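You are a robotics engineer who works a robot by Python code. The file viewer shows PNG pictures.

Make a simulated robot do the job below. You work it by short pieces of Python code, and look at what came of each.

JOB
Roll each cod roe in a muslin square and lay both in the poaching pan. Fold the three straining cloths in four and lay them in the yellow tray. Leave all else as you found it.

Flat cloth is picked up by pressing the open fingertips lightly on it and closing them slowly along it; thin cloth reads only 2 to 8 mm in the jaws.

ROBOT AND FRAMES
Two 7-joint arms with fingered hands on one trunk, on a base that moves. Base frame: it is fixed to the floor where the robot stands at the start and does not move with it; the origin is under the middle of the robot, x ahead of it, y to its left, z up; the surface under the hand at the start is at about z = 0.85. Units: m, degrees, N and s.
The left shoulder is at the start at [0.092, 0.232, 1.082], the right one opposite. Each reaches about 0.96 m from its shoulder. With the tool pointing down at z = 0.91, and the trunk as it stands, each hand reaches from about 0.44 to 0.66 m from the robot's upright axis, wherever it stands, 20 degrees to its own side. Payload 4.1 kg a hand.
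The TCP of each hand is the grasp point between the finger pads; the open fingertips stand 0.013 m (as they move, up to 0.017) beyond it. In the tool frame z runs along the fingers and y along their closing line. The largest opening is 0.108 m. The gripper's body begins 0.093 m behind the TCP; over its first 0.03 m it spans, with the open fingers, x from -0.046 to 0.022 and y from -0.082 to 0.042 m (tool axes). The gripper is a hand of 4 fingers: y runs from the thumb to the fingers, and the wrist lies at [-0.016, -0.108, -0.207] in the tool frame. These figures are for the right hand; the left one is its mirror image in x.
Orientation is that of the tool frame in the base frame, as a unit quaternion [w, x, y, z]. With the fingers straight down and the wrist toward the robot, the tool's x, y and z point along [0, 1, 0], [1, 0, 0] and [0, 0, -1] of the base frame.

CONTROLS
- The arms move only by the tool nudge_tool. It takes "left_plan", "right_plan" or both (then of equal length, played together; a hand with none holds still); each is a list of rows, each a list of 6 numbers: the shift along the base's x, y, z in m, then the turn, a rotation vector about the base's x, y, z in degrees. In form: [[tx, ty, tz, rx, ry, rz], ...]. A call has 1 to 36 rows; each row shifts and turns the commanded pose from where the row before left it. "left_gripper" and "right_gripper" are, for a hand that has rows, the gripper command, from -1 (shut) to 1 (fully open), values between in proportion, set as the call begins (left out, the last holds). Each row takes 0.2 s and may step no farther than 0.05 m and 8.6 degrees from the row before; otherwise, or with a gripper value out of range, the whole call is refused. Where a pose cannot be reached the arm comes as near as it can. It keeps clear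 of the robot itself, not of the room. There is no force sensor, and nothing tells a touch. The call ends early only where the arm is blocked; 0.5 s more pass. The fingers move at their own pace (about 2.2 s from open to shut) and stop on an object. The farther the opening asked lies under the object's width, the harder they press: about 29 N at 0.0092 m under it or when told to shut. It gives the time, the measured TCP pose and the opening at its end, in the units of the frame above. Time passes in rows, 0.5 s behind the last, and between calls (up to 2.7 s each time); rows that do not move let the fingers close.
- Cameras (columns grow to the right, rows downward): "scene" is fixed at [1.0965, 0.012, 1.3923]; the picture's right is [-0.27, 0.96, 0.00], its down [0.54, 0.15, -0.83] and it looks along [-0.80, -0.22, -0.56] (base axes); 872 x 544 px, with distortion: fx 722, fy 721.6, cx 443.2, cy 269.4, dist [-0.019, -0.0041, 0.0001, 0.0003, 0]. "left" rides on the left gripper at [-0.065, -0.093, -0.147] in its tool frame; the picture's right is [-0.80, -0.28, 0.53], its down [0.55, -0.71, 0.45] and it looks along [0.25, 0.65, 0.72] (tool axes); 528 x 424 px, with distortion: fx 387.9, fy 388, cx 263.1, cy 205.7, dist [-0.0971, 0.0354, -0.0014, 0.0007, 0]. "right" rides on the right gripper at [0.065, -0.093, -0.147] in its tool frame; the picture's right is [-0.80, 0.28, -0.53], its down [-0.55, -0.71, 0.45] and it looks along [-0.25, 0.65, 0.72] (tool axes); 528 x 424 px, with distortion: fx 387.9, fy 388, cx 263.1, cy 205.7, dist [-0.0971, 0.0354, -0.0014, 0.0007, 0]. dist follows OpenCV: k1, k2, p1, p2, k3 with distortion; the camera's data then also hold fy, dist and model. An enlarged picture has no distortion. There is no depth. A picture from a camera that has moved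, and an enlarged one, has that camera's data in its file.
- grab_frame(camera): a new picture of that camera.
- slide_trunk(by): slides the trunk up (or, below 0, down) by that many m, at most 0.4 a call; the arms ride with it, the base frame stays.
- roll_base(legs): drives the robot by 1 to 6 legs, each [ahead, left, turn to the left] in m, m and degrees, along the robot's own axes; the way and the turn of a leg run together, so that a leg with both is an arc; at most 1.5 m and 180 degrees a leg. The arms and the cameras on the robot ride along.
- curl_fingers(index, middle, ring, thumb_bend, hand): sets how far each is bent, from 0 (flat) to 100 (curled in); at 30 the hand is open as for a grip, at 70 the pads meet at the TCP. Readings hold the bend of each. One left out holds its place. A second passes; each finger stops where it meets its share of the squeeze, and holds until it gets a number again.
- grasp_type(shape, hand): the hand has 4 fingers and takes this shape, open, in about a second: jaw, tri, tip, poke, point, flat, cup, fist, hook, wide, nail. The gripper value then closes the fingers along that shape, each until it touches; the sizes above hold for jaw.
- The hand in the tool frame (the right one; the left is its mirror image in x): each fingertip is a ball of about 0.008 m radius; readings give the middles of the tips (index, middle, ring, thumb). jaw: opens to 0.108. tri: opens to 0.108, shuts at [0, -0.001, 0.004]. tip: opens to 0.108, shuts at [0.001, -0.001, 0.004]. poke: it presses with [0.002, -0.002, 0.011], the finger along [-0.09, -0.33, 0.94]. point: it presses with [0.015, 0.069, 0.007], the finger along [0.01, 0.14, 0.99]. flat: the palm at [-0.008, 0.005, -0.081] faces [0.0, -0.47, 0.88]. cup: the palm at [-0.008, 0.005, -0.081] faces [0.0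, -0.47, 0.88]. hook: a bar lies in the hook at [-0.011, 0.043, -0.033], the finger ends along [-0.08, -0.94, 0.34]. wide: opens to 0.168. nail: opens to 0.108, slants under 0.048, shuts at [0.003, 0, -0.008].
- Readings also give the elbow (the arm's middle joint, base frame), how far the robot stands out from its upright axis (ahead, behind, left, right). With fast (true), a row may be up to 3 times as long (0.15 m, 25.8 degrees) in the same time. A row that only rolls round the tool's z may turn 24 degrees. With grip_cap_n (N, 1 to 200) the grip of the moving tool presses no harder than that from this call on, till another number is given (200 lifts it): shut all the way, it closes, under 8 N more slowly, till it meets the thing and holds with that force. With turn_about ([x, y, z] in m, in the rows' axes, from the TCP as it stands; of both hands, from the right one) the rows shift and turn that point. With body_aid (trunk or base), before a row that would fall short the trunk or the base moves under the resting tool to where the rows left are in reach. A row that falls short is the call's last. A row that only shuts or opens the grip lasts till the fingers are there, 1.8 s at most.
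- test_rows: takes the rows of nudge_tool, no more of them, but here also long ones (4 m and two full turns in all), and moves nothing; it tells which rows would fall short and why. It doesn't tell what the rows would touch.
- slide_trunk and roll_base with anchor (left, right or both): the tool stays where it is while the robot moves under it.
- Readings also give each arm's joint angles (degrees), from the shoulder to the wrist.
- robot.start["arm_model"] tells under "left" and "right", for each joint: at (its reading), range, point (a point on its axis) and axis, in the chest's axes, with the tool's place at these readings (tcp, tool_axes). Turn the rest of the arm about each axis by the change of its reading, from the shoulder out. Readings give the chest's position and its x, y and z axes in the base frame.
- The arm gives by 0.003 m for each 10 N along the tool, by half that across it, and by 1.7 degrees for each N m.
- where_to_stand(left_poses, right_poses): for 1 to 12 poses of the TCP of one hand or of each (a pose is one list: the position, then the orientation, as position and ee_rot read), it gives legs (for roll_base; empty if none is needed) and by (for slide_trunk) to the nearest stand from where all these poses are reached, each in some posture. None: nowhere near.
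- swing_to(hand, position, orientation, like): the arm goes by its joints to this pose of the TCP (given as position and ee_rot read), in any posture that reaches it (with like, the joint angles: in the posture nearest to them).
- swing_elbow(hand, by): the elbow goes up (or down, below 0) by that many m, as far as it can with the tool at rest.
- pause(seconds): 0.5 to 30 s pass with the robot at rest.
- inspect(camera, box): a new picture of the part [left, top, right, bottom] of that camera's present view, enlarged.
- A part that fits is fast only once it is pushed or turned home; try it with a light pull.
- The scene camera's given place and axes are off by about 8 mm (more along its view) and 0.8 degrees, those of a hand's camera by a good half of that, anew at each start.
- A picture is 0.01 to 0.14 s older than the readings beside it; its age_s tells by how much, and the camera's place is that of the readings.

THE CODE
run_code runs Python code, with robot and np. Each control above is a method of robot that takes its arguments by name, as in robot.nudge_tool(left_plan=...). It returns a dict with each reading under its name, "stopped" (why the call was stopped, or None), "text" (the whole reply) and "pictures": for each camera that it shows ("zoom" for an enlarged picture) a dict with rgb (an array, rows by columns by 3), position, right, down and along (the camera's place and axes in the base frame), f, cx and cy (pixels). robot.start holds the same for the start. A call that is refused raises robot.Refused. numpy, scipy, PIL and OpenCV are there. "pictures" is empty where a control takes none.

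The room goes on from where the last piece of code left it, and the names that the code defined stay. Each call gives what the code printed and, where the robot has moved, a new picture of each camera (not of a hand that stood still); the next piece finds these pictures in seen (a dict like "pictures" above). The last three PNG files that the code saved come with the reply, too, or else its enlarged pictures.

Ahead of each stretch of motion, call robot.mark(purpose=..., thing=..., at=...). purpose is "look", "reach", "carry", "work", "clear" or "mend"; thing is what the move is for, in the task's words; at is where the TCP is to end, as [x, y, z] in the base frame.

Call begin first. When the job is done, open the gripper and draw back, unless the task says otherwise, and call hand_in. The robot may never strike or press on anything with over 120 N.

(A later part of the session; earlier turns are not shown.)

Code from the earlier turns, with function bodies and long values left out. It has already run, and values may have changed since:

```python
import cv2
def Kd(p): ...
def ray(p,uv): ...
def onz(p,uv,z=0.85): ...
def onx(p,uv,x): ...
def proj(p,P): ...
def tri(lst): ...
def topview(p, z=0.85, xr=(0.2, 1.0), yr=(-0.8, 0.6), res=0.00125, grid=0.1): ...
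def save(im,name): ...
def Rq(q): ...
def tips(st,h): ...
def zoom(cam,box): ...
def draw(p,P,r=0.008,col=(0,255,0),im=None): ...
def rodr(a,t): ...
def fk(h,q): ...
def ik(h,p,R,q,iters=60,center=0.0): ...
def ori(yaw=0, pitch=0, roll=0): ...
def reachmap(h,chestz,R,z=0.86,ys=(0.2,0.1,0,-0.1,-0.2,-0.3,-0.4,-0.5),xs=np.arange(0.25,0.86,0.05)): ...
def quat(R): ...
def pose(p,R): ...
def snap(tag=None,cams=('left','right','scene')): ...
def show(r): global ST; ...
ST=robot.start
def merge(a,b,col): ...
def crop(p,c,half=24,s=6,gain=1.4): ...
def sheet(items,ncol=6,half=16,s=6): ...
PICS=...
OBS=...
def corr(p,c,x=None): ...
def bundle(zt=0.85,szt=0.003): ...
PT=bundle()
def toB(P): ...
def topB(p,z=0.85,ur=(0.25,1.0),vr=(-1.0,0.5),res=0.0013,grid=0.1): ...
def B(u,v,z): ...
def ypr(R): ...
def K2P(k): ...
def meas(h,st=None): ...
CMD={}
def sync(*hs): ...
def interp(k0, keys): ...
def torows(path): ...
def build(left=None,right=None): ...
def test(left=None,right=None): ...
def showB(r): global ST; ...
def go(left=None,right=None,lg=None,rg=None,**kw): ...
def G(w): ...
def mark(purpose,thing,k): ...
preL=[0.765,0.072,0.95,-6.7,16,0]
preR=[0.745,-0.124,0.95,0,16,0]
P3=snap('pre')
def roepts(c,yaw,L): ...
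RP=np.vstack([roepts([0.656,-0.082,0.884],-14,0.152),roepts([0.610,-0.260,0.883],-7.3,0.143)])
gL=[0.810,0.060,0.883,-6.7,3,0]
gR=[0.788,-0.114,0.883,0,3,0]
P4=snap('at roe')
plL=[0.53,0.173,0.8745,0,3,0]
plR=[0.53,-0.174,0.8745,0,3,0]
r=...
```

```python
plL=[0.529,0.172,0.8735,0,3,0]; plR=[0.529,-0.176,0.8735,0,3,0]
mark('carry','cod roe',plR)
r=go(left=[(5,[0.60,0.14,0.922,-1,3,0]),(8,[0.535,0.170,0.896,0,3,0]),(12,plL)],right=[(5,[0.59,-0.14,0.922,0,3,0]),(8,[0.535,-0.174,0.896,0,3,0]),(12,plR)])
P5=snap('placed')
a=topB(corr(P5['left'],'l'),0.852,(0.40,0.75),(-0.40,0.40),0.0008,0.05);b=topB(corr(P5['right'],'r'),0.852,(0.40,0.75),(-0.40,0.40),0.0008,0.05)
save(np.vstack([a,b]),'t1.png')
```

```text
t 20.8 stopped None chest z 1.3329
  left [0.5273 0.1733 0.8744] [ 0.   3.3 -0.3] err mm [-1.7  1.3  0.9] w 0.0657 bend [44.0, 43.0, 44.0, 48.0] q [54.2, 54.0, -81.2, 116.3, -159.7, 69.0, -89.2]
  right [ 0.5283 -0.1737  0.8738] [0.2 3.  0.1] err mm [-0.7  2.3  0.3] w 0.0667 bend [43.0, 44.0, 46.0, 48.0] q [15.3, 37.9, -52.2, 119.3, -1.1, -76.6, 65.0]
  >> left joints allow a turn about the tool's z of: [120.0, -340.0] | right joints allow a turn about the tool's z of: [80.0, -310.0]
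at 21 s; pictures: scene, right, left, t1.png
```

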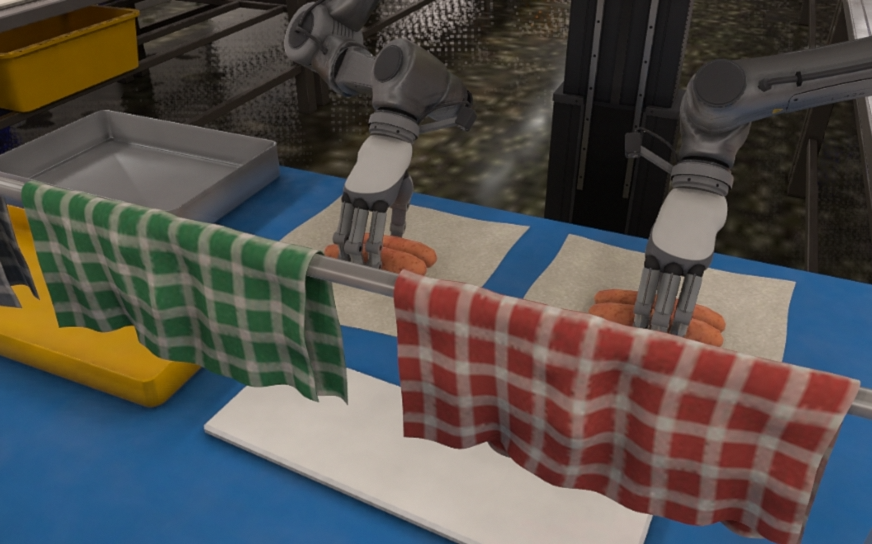

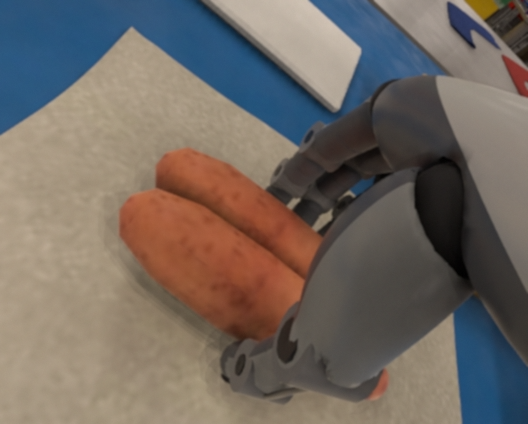

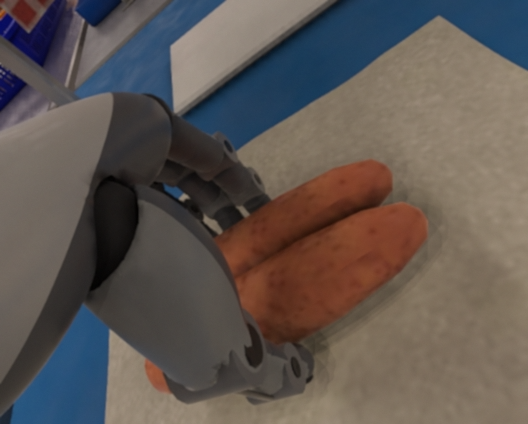

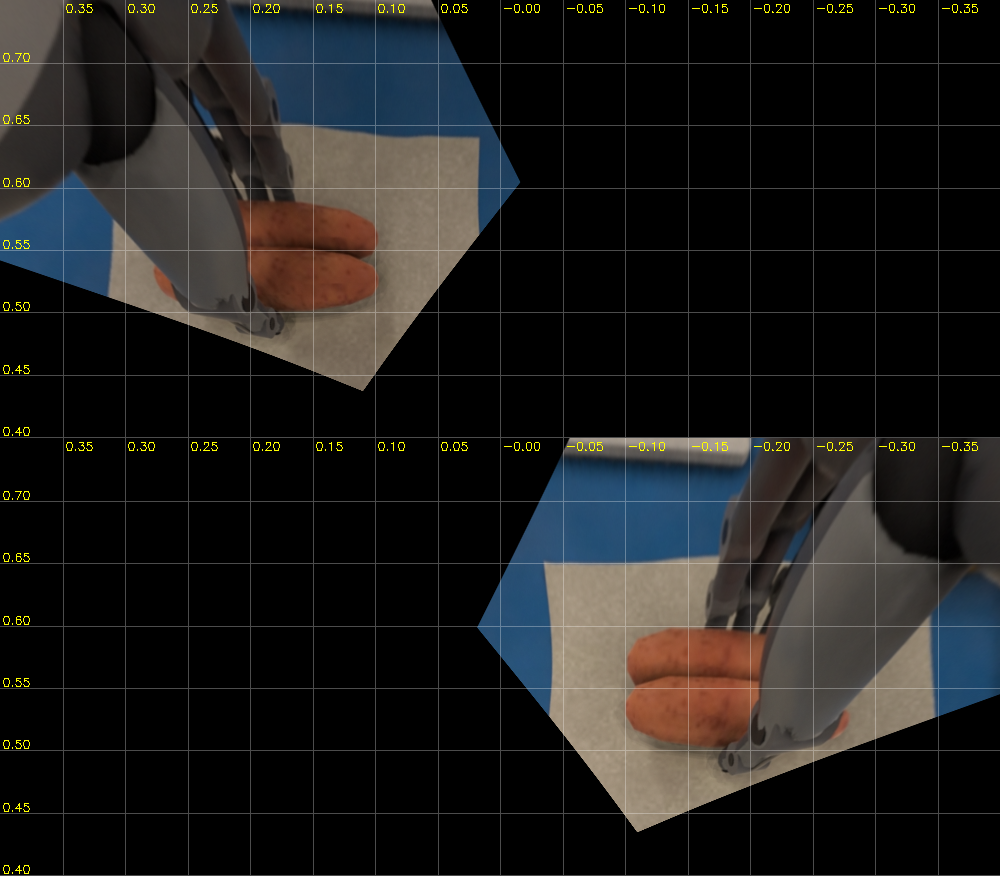

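```python
PICS['l5']=P5['left'];PICS['r5']=P5['right'];PICS['l4']=P4['left'];PICS['r4']=P4['right']
it=[('BFL l5','l5',(170,46)),('BNL l5','l5',(174,112)),('MBfr l5','l5',(439,15)),('BFR r5','r5',(361,47)),('BNR r5','r5',(336,109)),('MAfl r5','r5',(132,27)),
('GnL l3','l3',(316,55)),('RfR l3','l3',(236,97)),('GnL r3','r3',(196,24)),('BFL l4','l4',(95,326)),('GfL s','s',(314,401)),('RnR l3','l3',(231,125))]
save(sheet([(n,PICS[c],uv) for n,c,uv in it]),'t1.png')
C={c:corr(p,c) for c,p in PICS.items()}
for n,c,uv in it:
    k=n.split()[0]
    if k in PT: print(n,uv,proj(C[c],PT[k]))
```

```text
BFL l5 (170, 46) [[168.2661  44.3588]]
BNL l5 (174, 112) [[170.8689 108.8935]]
MBfr l5 (439, 15) [[438.4103  12.4072]]
BFR r5 (361, 47) [[361.3633  51.0725]]
BNR r5 (336, 109) [[337.5917 108.7955]]
GnL l3 (316, 55) [[311.9302  51.4036]]
RfR l3 (236, 97) [[235.5361 125.1438]]
GnL r3 (196, 24) [[196.3527  32.3416]]
BFL l4 (95, 326) [[ 91.0296 326.5322]]
at 21 s; pictures: t1.png
```

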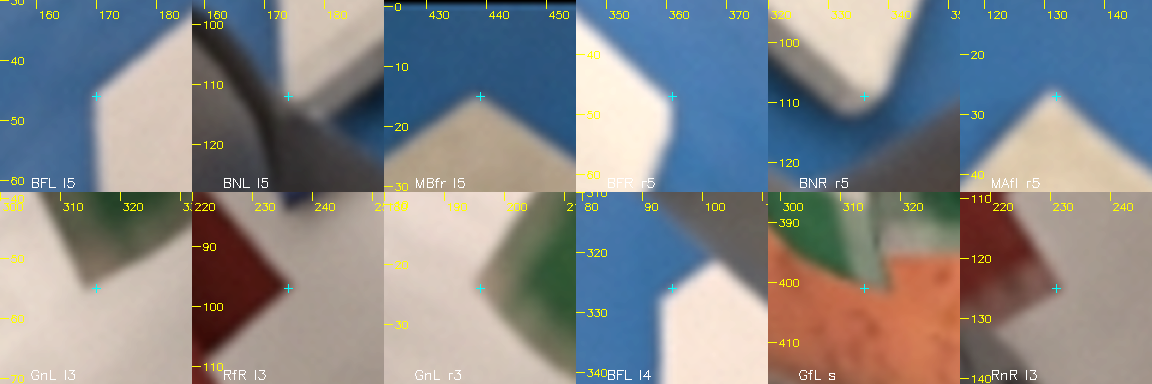

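```python
OBS['BFL'].update({'l5':(169.5,45.5),'l4':(93,326.5)})
OBS['BNL'].update({'l5':(173,110)})
OBS['MBfr'].update({'l5':(438.7,14.2)})
OBS['BFR'].update({'r5':(361.5,48)})
OBS['BNR'].update({'r5':(336.5,106.5)})
OBS['GnL'].update({'l3':(314,55.5),'r3':(195,23.5)})
del OBS['RfR']
OBS['RnR']={'l1':(295.5,110),'l2':(383,223.5),'l3':(231.5,125)}
PT=bundle()
for k in PT: print(k,toB(PT[k])[0])
C={c:corr(p,c) for c,p in PICS.items()}
print('MAfl',toB(onz(C['r5'],[(131.5,26)],0.852)))
print('edge A scene',toB(onz(C['s'],[(395,334),(340,323)],0.852)))
print('muslin corners',toB(onz(C['s'],[(349,189),(529,227),(569,234),(796,281)],0.852)))
a=topB(C['l5'],0.852,(0.40,0.75),(-0.40,0.40),0.0008,0.05);b=topB(C['r5'],0.852,(0.40,0.75),(-0.40,0.40),0.0008,0.05)
s_=topB(corr(P5['scene'],'s'),0.852,(0.28,0.70),(-0.40,0.40),0.0008,0.05)
save(np.vstack([merge(a,b,500),s_]),'t1.png')
# dry tests
up=lambda k,dz:[k[0],k[1],k[2]+dz]+list(k[3:])
for name,vl,vr,vl2,vr2 in (('R',-0.06,-0.225,-0.08,-0.28),('L',0.27,0.08,0.27,0.08)):
    print(name)
    test(left=[(3,up(plL,0.07)),(10,[0.63,vl,0.93,-12,0,0]),(13,[0.63,vl,0.862,-12,0,0]),(19,[0.50,vl,0.93,-12,0,0]),(23,[0.36,vl2,0.93,0,0,0]),(26,[0.36,vl2,0.862,0,0,0]),(31,[0.50,vl2,0.99,0,0,0]),(36,[0.60,vl2,0.87,0,0,0])],
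     right=[(3,up(plR,0.07)),(10,[0.63,vr,0.93,12,0,0]),(13,[0.63,vr,0.862,12,0,0]),(19,[0.50,vr,0.93,12,0,0]),(23,[0.36,vr2,0.93,0,0,0]),(26,[0.36,vr2,0.862,0,0,0]),(31,[0.50,vr2,0.99,0,0,0]),(36,[0.60,vr2,0.87,0,0,0])]);
```

```text
cost 10.778767093474402 n 97 zt,zb [0.8513 0.8614]
l [-0.6309 -0.2037  0.0221] [-0.0021 -0.0005  0.0015]
r [-0.8442 -0.7404 -0.1498] [0.0016 0.003  0.0018]
s [ 0.0064  0.2225 -0.1437] [-0.0053  0.003   0.0059]
BFL [0.8887 0.2107 0.8615]
BNL [0.752  0.2205 0.8616]
BFR [ 0.8571 -0.2046  0.8613]
BNR [ 0.7178 -0.1941  0.8613]
MBfr [0.6459 0.0166 0.8514]
GnL [ 0.8794 -0.0193  0.9808]
GtL [ 0.8866 -0.0279  1.1268]
GtR [ 0.8831 -0.2988  1.1237]
RtR [0.8854 0.0345 1.1281]
KnL [ 0.8773 -0.3499  0.9876]
RnR [0.8772 0.0512 0.9793]
MAfl [[ 0.6482 -0.0384  0.852 ]]
edge A scene [[ 0.6432 -0.0978  0.852 ]
 [ 0.6501 -0.1676  0.852 ]]
muslin corners [[ 0.3407 -0.3256  0.852 ]
 [ 0.3433 -0.0257  0.852 ]
 [ 0.3398  0.0332  0.852 ]
 [ 0.3398  0.3379  0.852 ]]
R
!! too fast left 0.0539 4.13
!! too fast right 0.0522 4.13
TEST: every row is in reach
left fingertips at the last pose, as now bent (base frame): [[0.469, -0.21, 0.867], [0.472, -0.192, 0.866], [0.475, -0.175, 0.871], [0.39, -0.188, 0.868]]
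right fingertips at the last pose, as now bent (base frame): [[0.446, -0.391, 0.867], [0.444, -0.41, 0.867], [0.44, -0.427, 0.871], [0.363, -0.394, 0.868]]
L
!! too fast left 0.0522 4.13
!! too fast right 0.0586 4.13
TEST: every row is in reach
left fingertips at the last pose, as now bent (base frame): [[0.514, 0.137, 0.867], [0.516, 0.155, 0.866], [0.519, 0.173, 0.871], [0.435, 0.16, 0.868]]
right fingertips at the last pose, as now bent (base frame): [[0.492, -0.034, 0.867], [0.49, -0.053, 0.867], [0.486, -0.07, 0.871], [0.409, -0.037, 0.868]]
at 21 s; pictures: scene, t1.png
```

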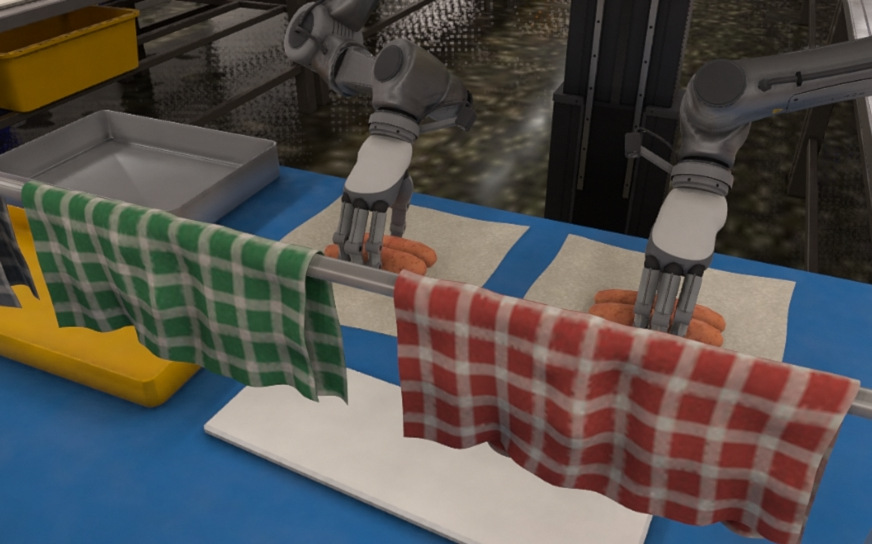

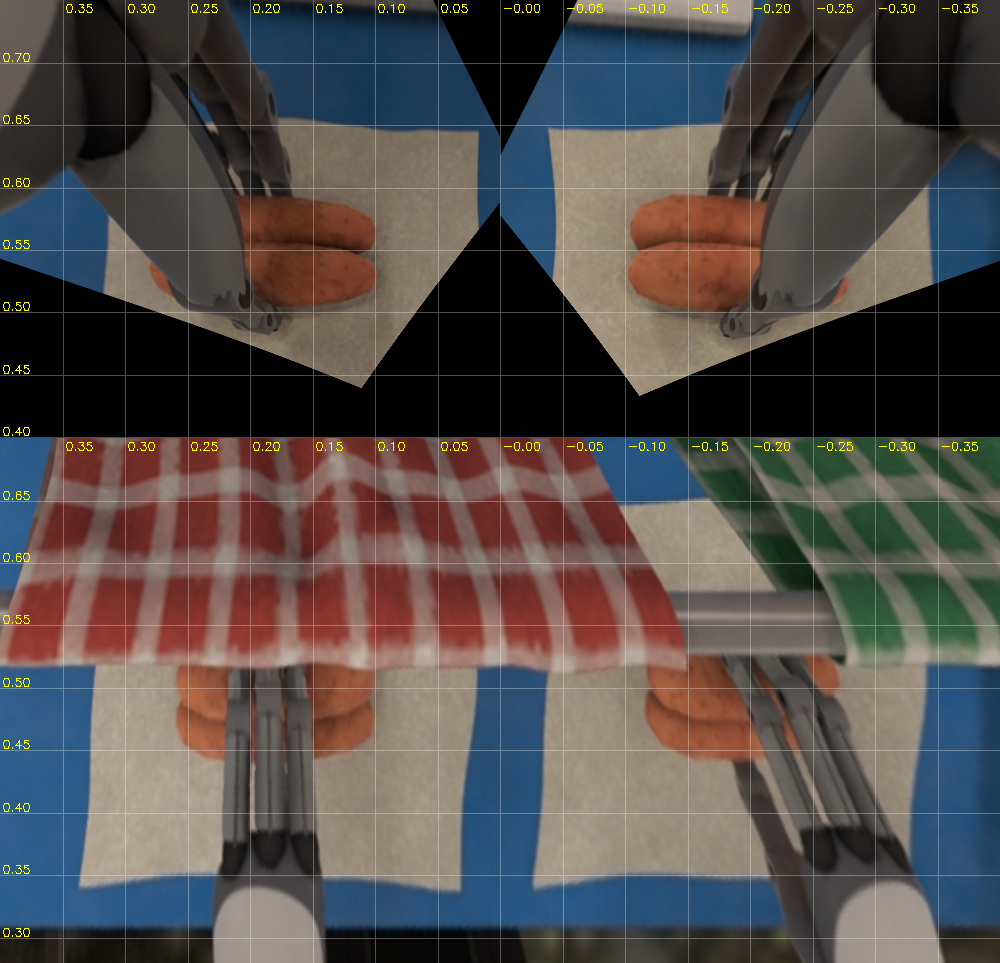

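```python
mark('clear','cod roe',up(plR,0.06))
r=go(left=[(2,plL),(6,[0.535,0.178,0.935,0,2,0])],right=[(2,plR),(6,[0.535,-0.168,0.935,0,2,0])],lg=G(0.092),rg=G(0.092))
aL=[0.622,0.268,0.895,0,0,0];aR=[0.622,0.068,0.895,0,0,0]
mark('reach','muslin square',aR)
r=go(left=[(4,[0.595,0.25,0.94,0,0,0]),(9,aL)],right=[(5,[0.60,0.0,0.94,0,0,0]),(9,aR)],lg=G(0.032),rg=G(0.032))
print(r['left_fingertips'],r['right_fingertips'])
def views(tag,z=0.852,ur=(0.40,0.75),vr=(-0.05,0.40),res=0.0008,scene=False,grid=0.05):
    P=snap(tag)
    ims=[topB(corr(P[h],h),z,ur,vr,res,grid) for h in (('left','right','scene') if scene else ('left','right'))]
    for im in ims:
        for h in ('left','right'):
            for t in toB(tips(ST,h)):
                cv2.circle(im,(int((vr[1]-t[1])/res),int((ur[1]-t[0])/res)),3,(0,255,0),-1)
    save(np.hstack(ims),'t1.png'); return P
P6=views('farL')
```

```text
t 23.7 stopped None chest z 1.3329
  left [0.532  0.1815 0.937 ] [ 0.1  2.  -0.1] err mm [-3.   3.5  2. ] w 0.0924 bend [36.0, 36.0, 36.0, 36.0] q [59.8, 58.6, -78.8, 120.6, -150.3, 70.6, -92.2]
  right [ 0.5334 -0.166   0.9356] [ 0.1  2.2 -0.3] err mm [-1.6  2.   0.6] w 0.093 bend [36.0, 36.0, 36.0, 36.0] q [20.5, 38.2, -49.9, 126.2, 5.3, -87.0, 63.8]
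  >> left joints allow a turn about the tool's z of: [50.0, -340.0] | right joints allow a turn about the tool's z of: [60.0, -300.0]
t 26.1 stopped None chest z 1.3331
  left [0.6207 0.2706 0.895 ] [ 0.   0.1 -0.1] err mm [-1.3  2.6  0. ] w 0.0323 bend [58.0, 58.0, 58.0, 57.0] q [59.6, 62.4, -81.3, 98.7, -141.3, 48.1, -107.4]
  right [0.6211 0.0703 0.8967] [ 0.1  0.2 -0.1] err mm [-0.9  2.3  1.7] w 0.0316 bend [58.0, 58.0, 58.0, 58.0] q [39.9, 7.7, -59.8, 88.2, 3.1, -85.1, 70.5]
  >> left joints allow a turn about the tool's z of: [30.0, -350.0] | right joints allow a turn about the tool's z of: [40.0, -150.0]
[[-0.0085, 0.023, 0.0035], [0.0099, 0.0234, 0.0035], [0.0263, 0.0239, -0.0003], [0.002, -0.0253, 0.0033]] [[0.0093, 0.0241, 0.0038], [-0.0091, 0.0243, 0.004], [-0.0273, 0.0245, 0.0006], [-0.0017, -0.0247, 0.0029]]
at 26 s; pictures: scene, right, left, t1.png
```

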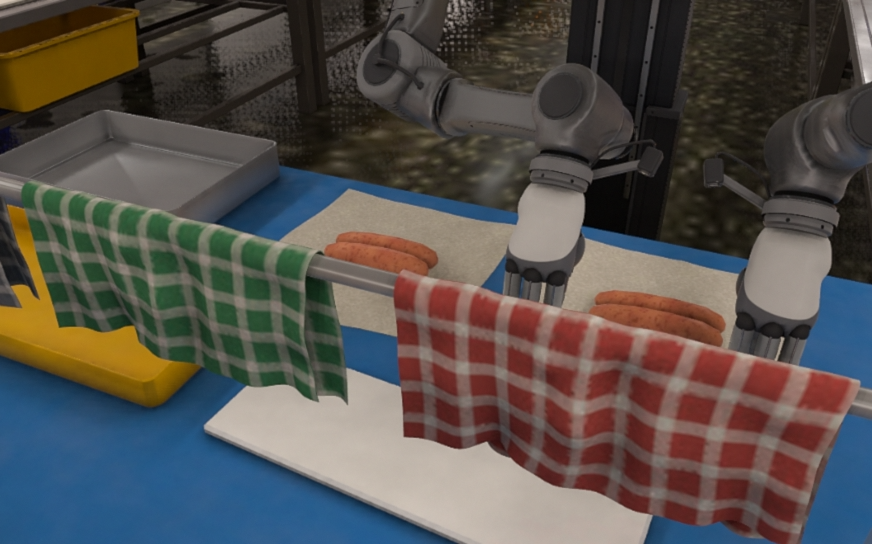

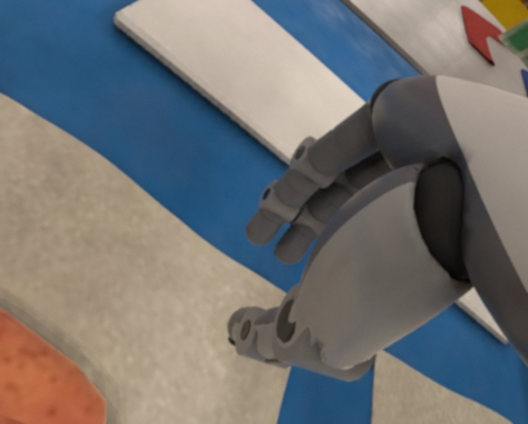

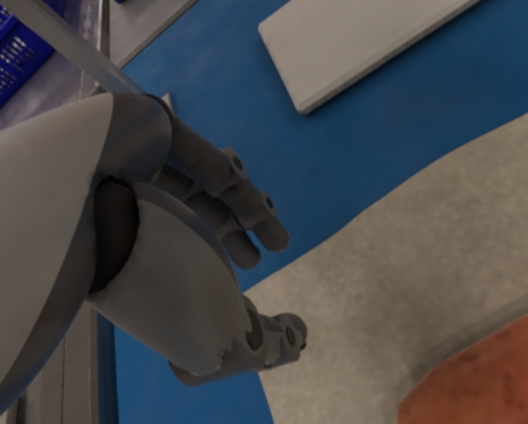

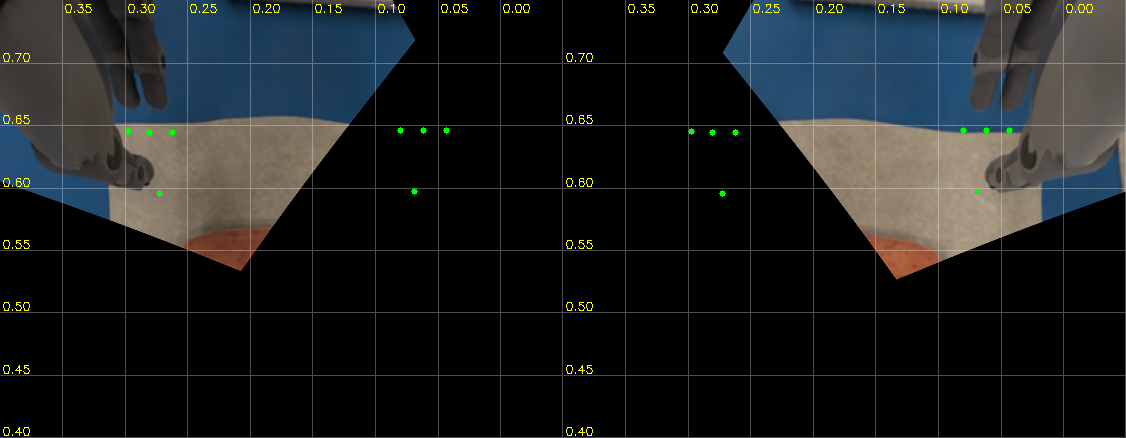

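```python
pL=[0.624,0.264,0.8605,0,0,0];pR=[0.619,0.068,0.860,0,0,0]
mark('reach','muslin square',pR)
r=go(left=[(3,up(pL,0.008)),(6,pL)],right=[(3,up(pR,0.008)),(6,pR)])
print(r['left_fingertips'],r['right_fingertips'])
print(toB(tips(r,'left')),toB(tips(r,'right')))
```

```text
t 27.8 stopped None chest z 1.3336
  left [0.6224 0.2662 0.8636] [-0.1  0.3 -0.1] err mm [-1.6  2.2  3.1] w 0.0324 bend [59.0, 58.0, 58.0, 57.0] q [57.0, 59.2, -81.5, 94.9, -144.7, 46.3, -106.1]
  right [0.6184 0.0707 0.863 ] [ 0.1  0.2 -0.1] err mm [-0.6  2.7  3. ] w 0.0319 bend [58.0, 58.0, 58.0, 58.0] q [38.6, 7.4, -62.0, 84.1, 1.8, -80.6, 72.3]
  >> left joints allow a turn about the tool's z of: [30.0, -350.0] | right joints allow a turn about the tool's z of: [40.0, -140.0]
[[-0.0089, 0.0229, 0.0043], [0.0099, 0.0234, 0.0035], [0.0263, 0.0239, -0.0003], [0.002, -0.0253, 0.0033]] [[0.0088, 0.023, 0.0041], [-0.0102, 0.0223, 0.0047], [-0.0273, 0.0245, 0.0006], [-0.0017, -0.0247, 0.0029]]
[[0.6453 0.2573 0.8595]
 [0.6458 0.2761 0.8602]
 [0.6463 0.2925 0.864 ]
 [0.5971 0.2683 0.8601]] [[0.6414 0.0795 0.859 ]
 [0.6408 0.0605 0.8584]
 [0.643  0.0434 0.8625]
 [0.5938 0.0689 0.86  ]]
at 28 s; pictures: scene, right, left
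```

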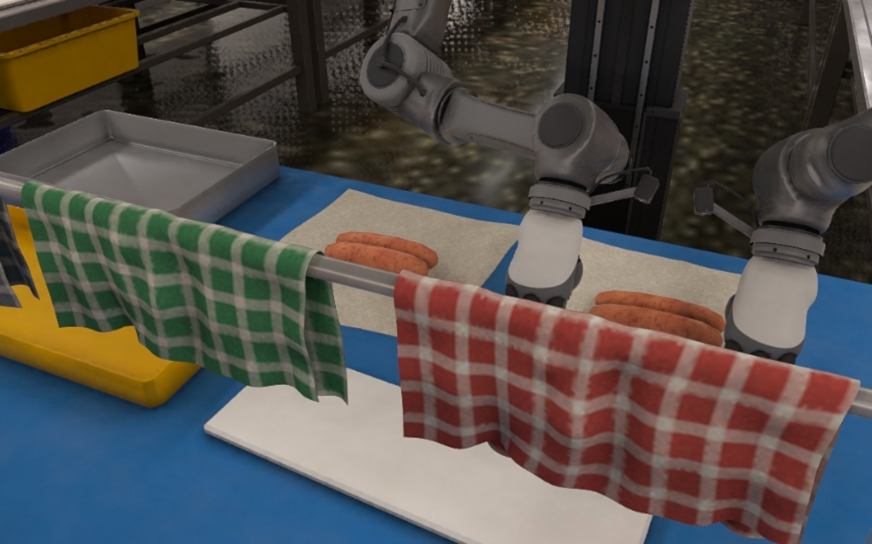

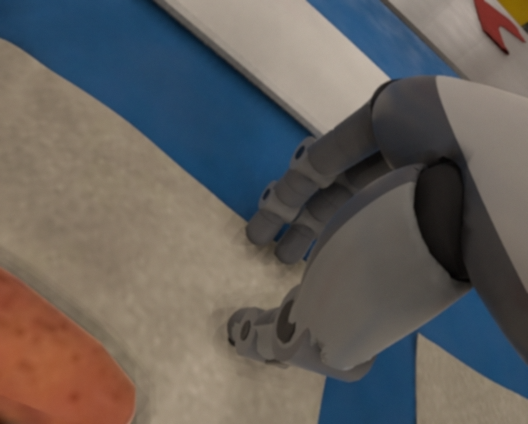

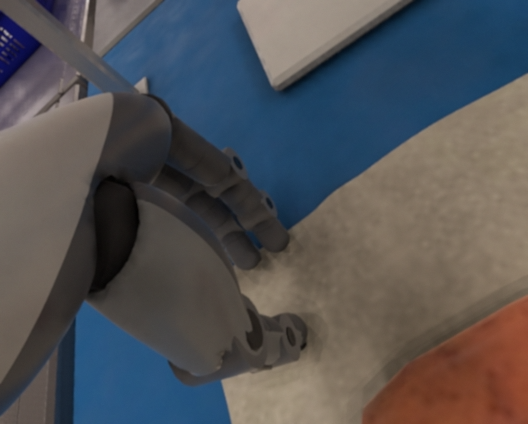

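```python
mark('work','muslin square',pR)
r=go(left=[(1,pL)],right=[(1,pR)],lg=-1,rg=-1,grip_cap_n=15)
print(r['left_fingertips'],r['right_fingertips'])
def tipzoom(name='t1.png'):
    a=zoom('left',[170,190,400,375]);b=zoom('right',[128,190,358,375])
    save(np.clip(np.hstack([a['rgb'],b['rgb']])*1.3,0,255).astype(np.uint8),name)
tipzoom()
```

```text
t 28.5 stopped None chest z 1.3335
  left [0.6224 0.2662 0.8636] [-0.1  0.3 -0.1] err mm [-1.6  2.2  3.1] w 0.0209 bend [64.0, 64.0, 64.0, 60.0] q [57.1, 59.2, -81.5, 94.8, -144.5, 46.3, -106.2]
  right [0.6187 0.0709 0.8631] [ 0.1  0.2 -0.1] err mm [-0.3  2.9  3.1] w 0.0192 bend [64.0, 64.0, 64.0, 62.0] q [38.6, 7.4, -62.0, 84.1, 1.9, -80.6, 72.3]
  >> left joints allow a turn about the tool's z of: [30.0, -350.0] | right joints allow a turn about the tool's z of: [40.0, -140.0]
[[-0.0082, 0.0154, 0.0039], [0.0101, 0.0156, 0.0047], [0.0277, 0.016, -0.0001], [0.0009, -0.0205, 0.0028]] [[0.0087, 0.0152, 0.0045], [-0.0101, 0.0156, 0.0038], [-0.0268, 0.0155, -0.0001], [-0.0015, -0.0197, 0.0019]]
at 28 s; pictures: scene, right, left, t1.png
```

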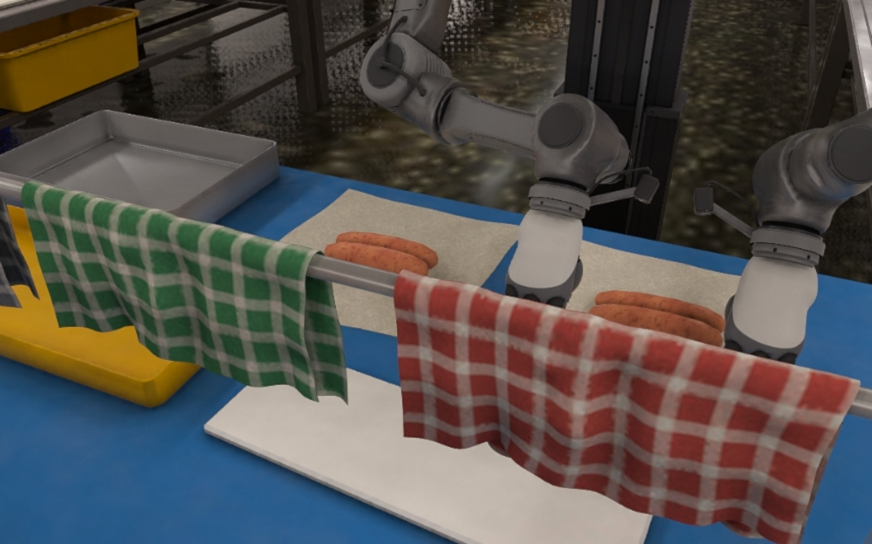

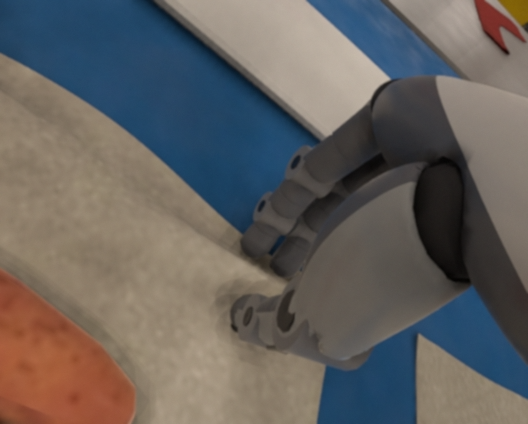

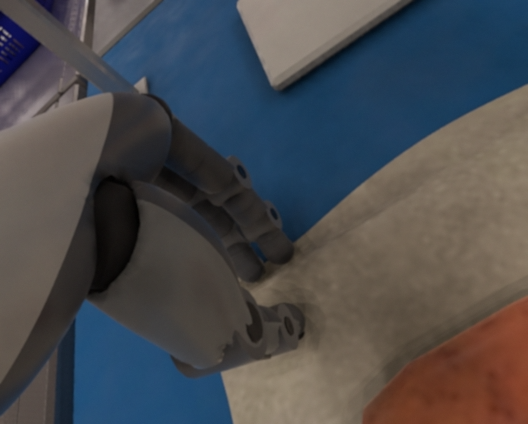

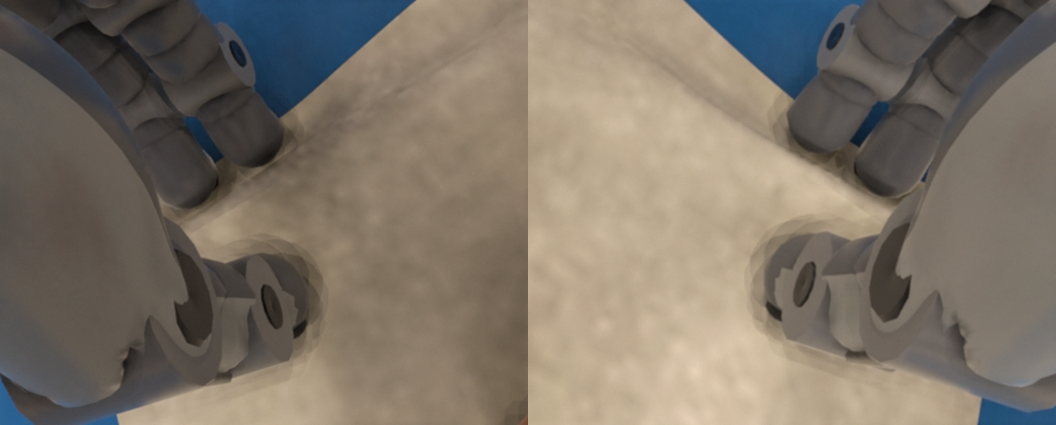

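```python
r=go(left=[(4,pL)],right=[(4,pR)])
print(r['left_fingertips'],r['right_fingertips'])
tipzoom()
```

```text
t 32.5 stopped None chest z 1.3335
  left [0.622  0.2662 0.8639] [ 0.1  0.1 -0.1] err mm [-2.   2.2  3.4] w 0.0001 bend [70.0, 72.0, 72.0, 70.0] q [57.2, 59.1, -81.6, 94.7, -144.2, 46.3, -106.4]
  right [0.6183 0.071  0.8634] [ 0.2  0.1 -0.1] err mm [-0.7  3.   3.4] w 0.0 bend [70.0, 71.0, 71.0, 70.0] q [38.6, 7.4, -62.0, 84.1, 2.0, -80.6, 72.2]
  >> left joints allow a turn about the tool's z of: [30.0, -350.0] | right joints allow a turn about the tool's z of: [40.0, -140.0]
[[-0.0086, 0.0031, 0.0038], [0.0103, -0.0001, 0.004], [0.0266, -0.0001, 0.0], [-0.0006, -0.0097, 0.0039]] [[0.009, 0.0027, 0.0051], [-0.0096, 0.0013, 0.0041], [-0.0268, 0.0011, 0.001], [0.0006, -0.0105, 0.0042]]
at 33 s; pictures: scene, right, left, t1.png
```

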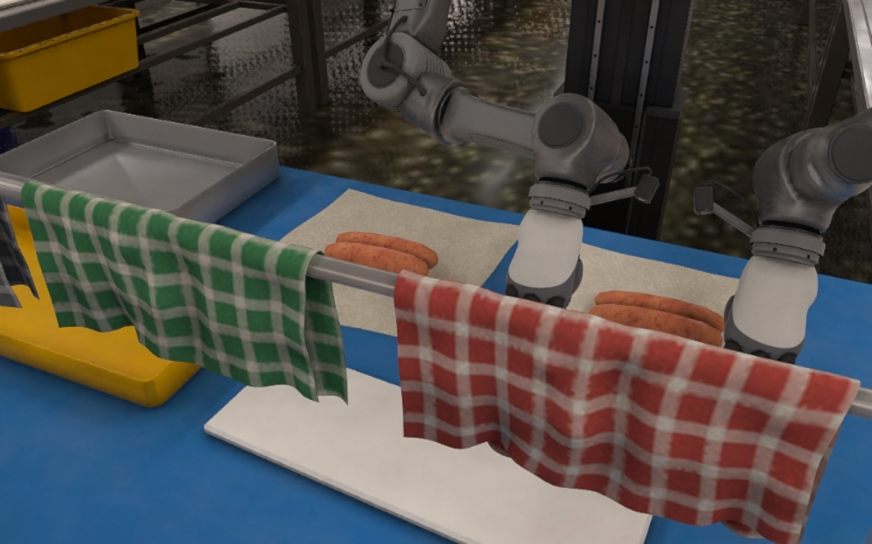

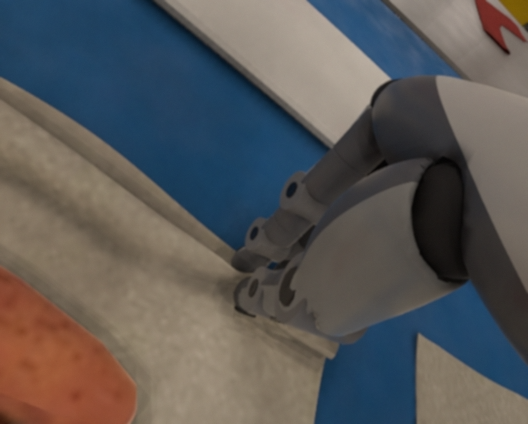

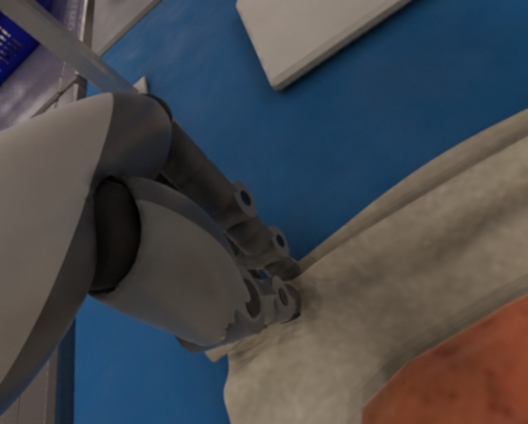

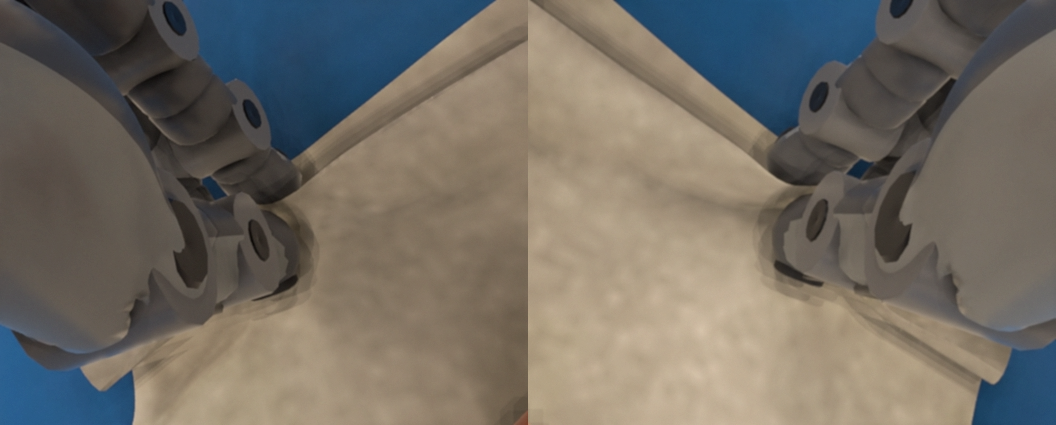

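```python
mark('work','muslin square',[0.52,0.068,0.903])
def both(keys,vl,vr,yl=0,yr=0):
    L=[(k[0],[k[1],vl-(k[4] if len(k)>4 else 0),k[2],yl,k[3],0]) for k in keys]
    R=[(k[0],[k[1],vr+(k[4] if len(k)>4 else 0),k[2],yr,k[3],0]) for k in keys]
    return dict(left=L,right=R)
r=go(**both([(3,0.608,0.890,4),(7,0.568,0.921,14)],0.264,0.068))
tipzoom()
```

```text
t 35.2 stopped None chest z 1.3332
  left [0.5662 0.2651 0.9224] [-0.1 13.9 -0.2] err mm [-1.8  1.1  1.4] w 0.0001 bend [70.0, 72.0, 72.0, 70.0] q [21.8, 59.1, -38.2, 118.9, -163.9, 61.3, -118.9]
  right [0.5664 0.0699 0.9215] [ 0.2 14.   0.2] err mm [-1.6  1.9  0.5] w 0.0 bend [70.0, 71.0, 71.0, 70.0] q [33.9, 10.5, -68.2, 100.3, -15.1, -89.0, 77.7]
  >> left joints allow a turn about the tool's z of: [40.0, 0.0] | right joints allow a turn about the tool's z of: [40.0, -110.0]
at 35 s; pictures: scene, right, left, t1.png
```

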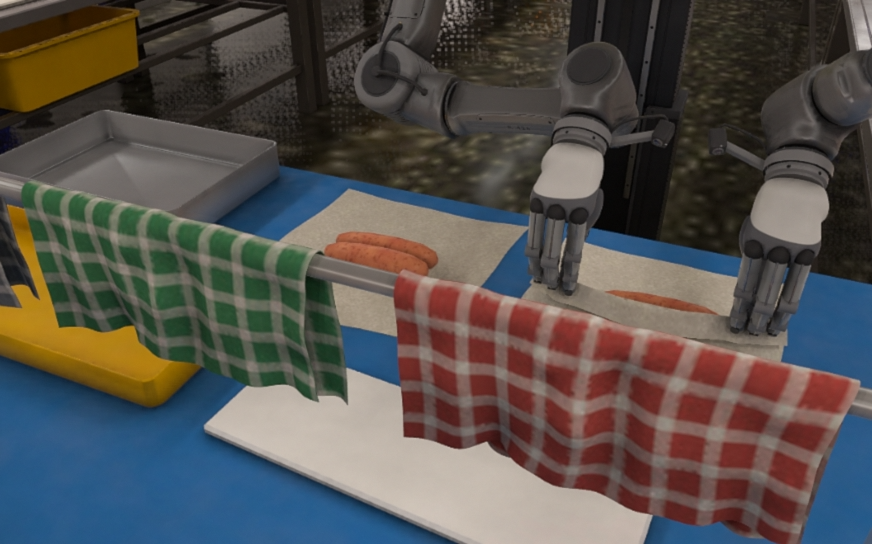

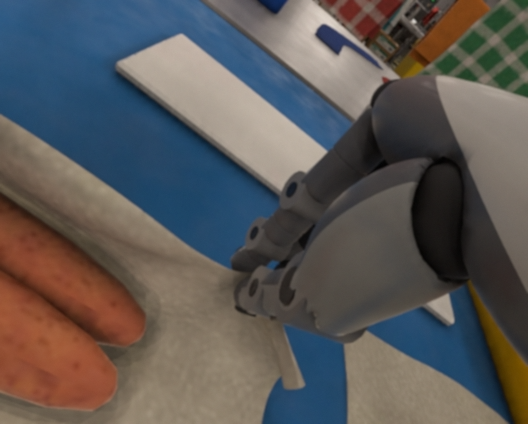

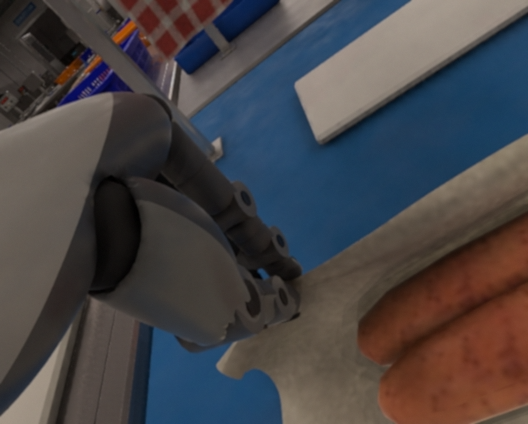

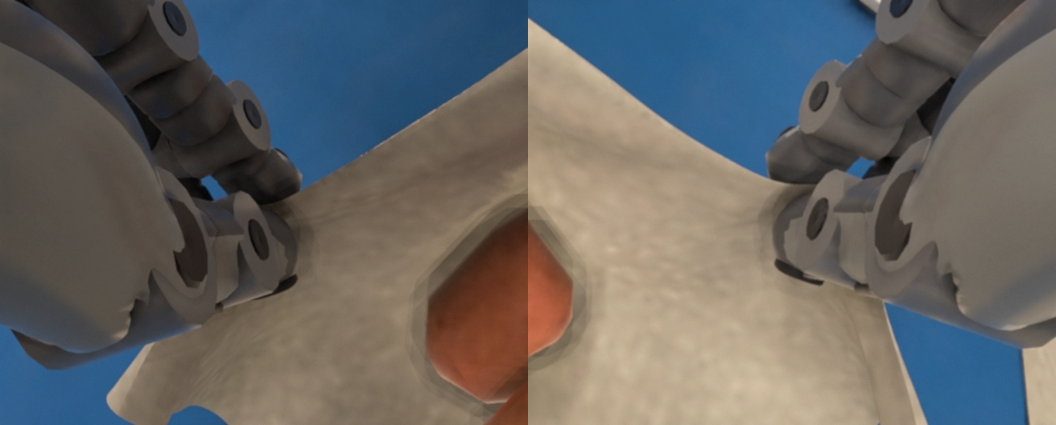

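```python
k=both([(3,0.535,0.915,18),(6,0.512,0.902,20)],0.264,0.068)
test(**k)
r=go(**k)
z=zoom('scene',[520,220,820,380]);save(z['rgb'],'t2.png')
```

```text
TEST: every row is in reach
left fingertips at the last pose, as now bent (base frame): [[0.387, 0.147, 0.9], [0.387, 0.166, 0.899], [0.388, 0.182, 0.903], [0.376, 0.156, 0.896]]
right fingertips at the last pose, as now bent (base frame): [[0.365, -0.03, 0.899], [0.361, -0.049, 0.899], [0.356, -0.065, 0.902], [0.352, -0.036, 0.896]]
t 40.5 stopped None chest z 1.3328
  left [0.5083 0.2663 0.9026] [-0.2 19.9 -0.2] err mm [-3.7  2.3  0.6] w 0.0001 bend [70.0, 72.0, 72.0, 70.0] q [-11.2, 20.6, 2.1, 123.3, -164.4, 54.4, -172.3]
  right [0.5102 0.0692 0.9017] [ 0.2 20.  -0.1] err mm [-1.8  1.2 -0.3] w 0.0 bend [70.0, 71.0, 71.0, 70.0] q [28.1, 11.4, -75.8, 102.8, -27.6, -90.0, 82.9]
  >> left joints allow a turn about the tool's z of: [50.0, 0.0] | right joints allow a turn about the tool's z of: [40.0, -140.0]
at 41 s; pictures: scene, right, left, t2.png
```

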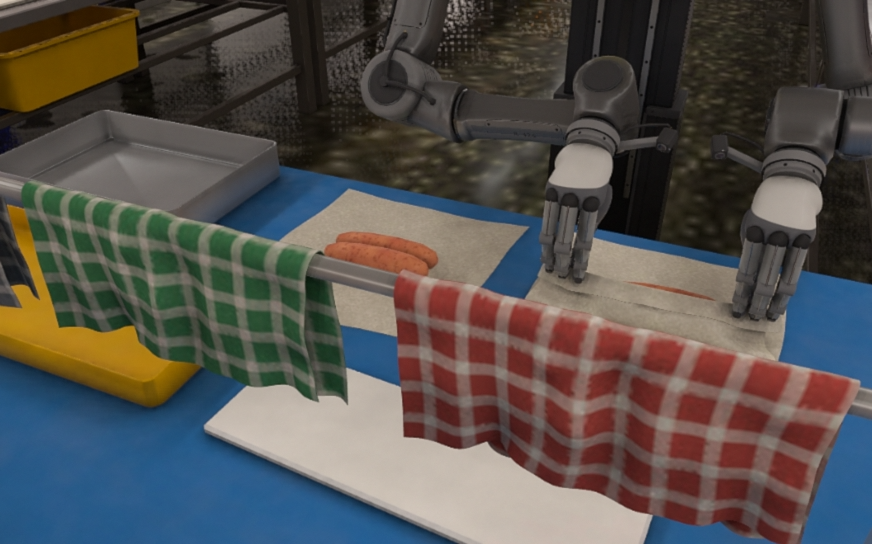

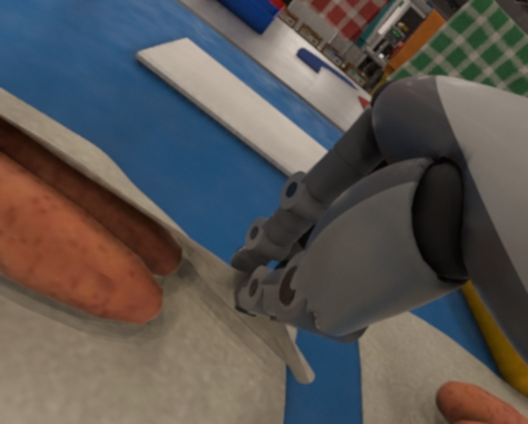

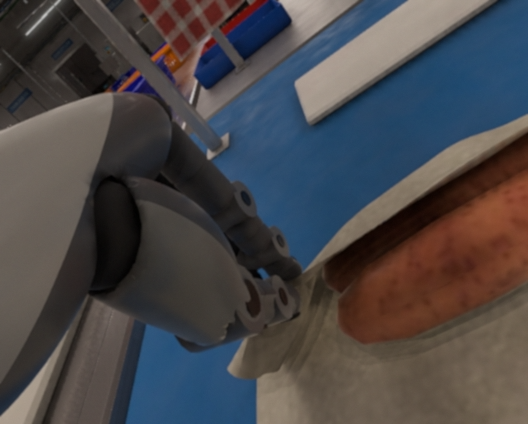

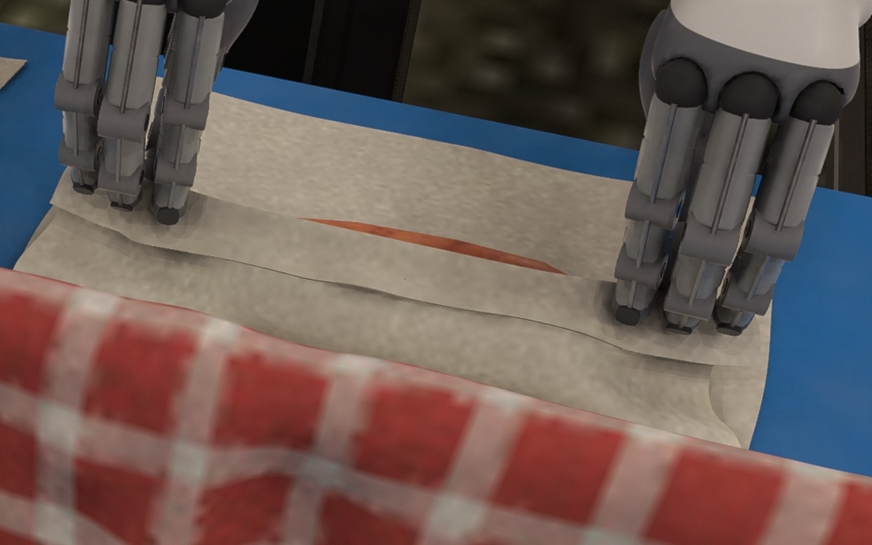

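```python
k=both([(4,0.502,0.893,12,0.002)],0.264,0.068)
test(**k)
r=go(**k)
mark('clear','muslin square',[0.48,0.068,0.95])
k=both([(3,0.500,0.893,12,0.002),(5,0.494,0.908,9,0.002),(8,0.48,0.95,3,0.0)],0.264,0.068)
r=go(**k,lg=G(0.032),rg=G(0.032))
z=zoom('scene',[520,220,820,380]);save(z['rgb'],'t2.png')
```

```text
TEST: every row is in reach
left fingertips at the last pose, as now bent (base frame): [[0.377, 0.147, 0.89], [0.376, 0.166, 0.89], [0.378, 0.182, 0.894], [0.365, 0.155, 0.888]]
right fingertips at the last pose, as now bent (base frame): [[0.355, -0.027, 0.89], [0.35, -0.045, 0.89], [0.347, -0.062, 0.893], [0.341, -0.033, 0.888]]
t 41.8 stopped None chest z 1.3328
  left [0.4988 0.2631 0.8933] [-0.2 12.  -0. ] err mm [-3.2  1.1  0.3] w 0.0001 bend [70.0, 72.0, 72.0, 70.0] q [-8.3, 21.0, 1.7, 123.5, -163.8, 65.3, -171.5]
  right [0.4998 0.0716 0.8952] [ 0.2 12.4  0. ] err mm [-2.2  1.6  2.2] w 0.0 bend [70.0, 71.0, 71.0, 70.0] q [27.5, 10.1, -72.8, 104.1, -20.3, -92.1, 79.3]
  >> left joints allow a turn about the tool's z of: [40.0, 0.0] | right joints allow a turn about the tool's z of: [40.0, -110.0]
t 45.3 stopped None chest z 1.3324
  left [0.4781 0.2655 0.9506] [-0.1  3.2  0. ] err mm [-1.9  1.5  0.6] w 0.0334 bend [58.0, 58.0, 58.0, 58.0] q [0.6, 35.2, -2.5, 130.1, -155.4, 84.4, -156.2]
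  right [0.4776 0.0703 0.9499] [ 0.4  3.2 -0.2] err mm [-2.4  2.3 -0.1] w 0.0349 bend [58.0, 58.0, 58.0, 57.0] q [29.9, 7.1, -66.7, 113.7, -9.6, -105.9, 72.1]
  >> left joints allow a turn about the tool's z of: [30.0, -10.0] | right joints allow a turn about the tool's z of: [20.0, -290.0]
at 45 s; pictures: scene, right, left, t2.png
```

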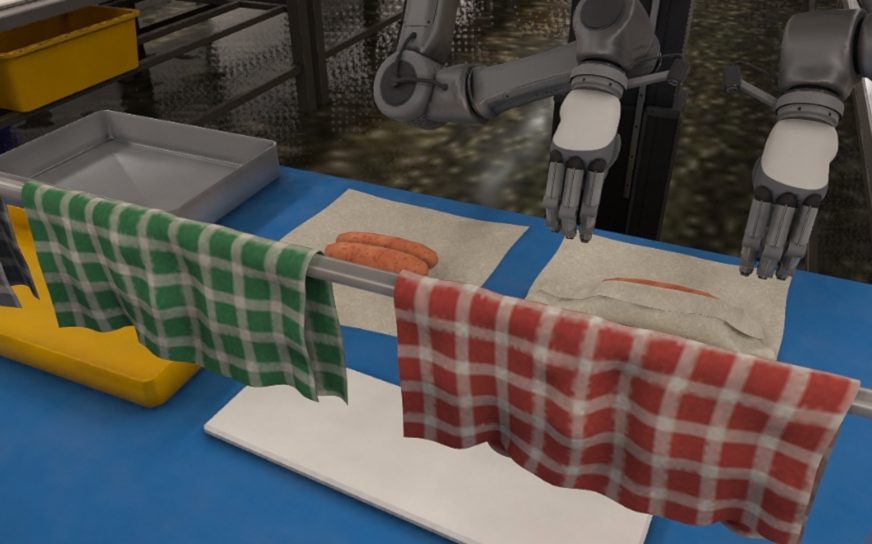

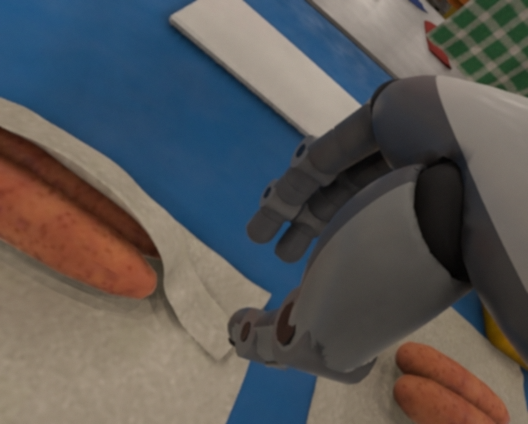

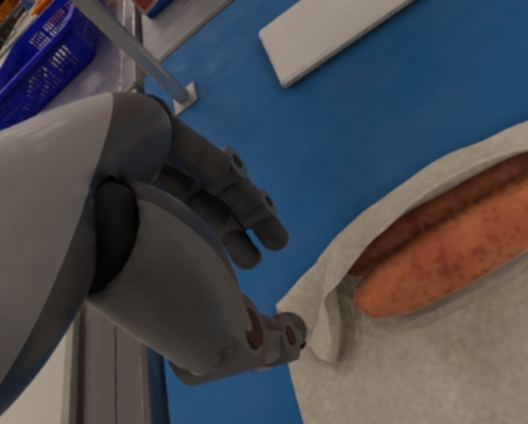

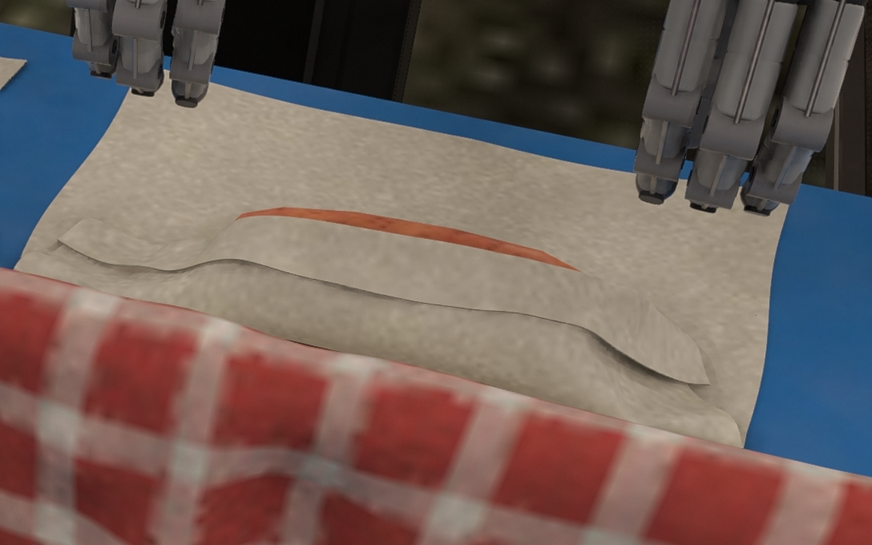

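```python
P7=snap('inner')
zl=corr(zoom('left',[270,100,528,360]),'l');zr=corr(zoom('right',[0,80,280,380]),'r');zs=corr(zoom('scene',[520,240,800,370]),'s')
def overlay(p,us,vs,z,im=None,col=(0,255,0)):
    im=p['rgb'].copy() if im is None else im
    for u in us:
        uv=proj(p,[B(u,v,z) for v in vs])
        for a,v in zip(uv,vs):
            if np.all(np.abs(a)<3000): cv2.circle(im,(int(a[0]),int(a[1])),2,col,-1)
    return im
vs=[0.10,0.125,0.15,0.175,0.2,0.225,0.25]
def ov(p):
    im=overlay(p,[0.513,0.541],vs,0.893); return overlay(p,[0.494],vs,0.873,im,(255,255,0))
H=min(zl['rgb'].shape[0],zr['rgb'].shape[0])
save(np.hstack([ov(zl)[:H],ov(zr)[:H]]),'t1.png');save(ov(zs),'t2.png')
# other wrist branch of the left arm
q=np.radians(ST['left_joint angles']);qr=np.radians(ST['right_joint angles'])
print(ST['left_joint angles'],'flipped',np.degrees(q[4])+180,-np.degrees(q[5]),np.degrees(q[6])+180)
```

```text
[0.6, 35.2, -2.5, 130.1, -155.4, 84.4, -156.2] flipped 24.599999999999994 -84.4 23.799999999999983
at 45 s; pictures: t1.png, t2.png
```

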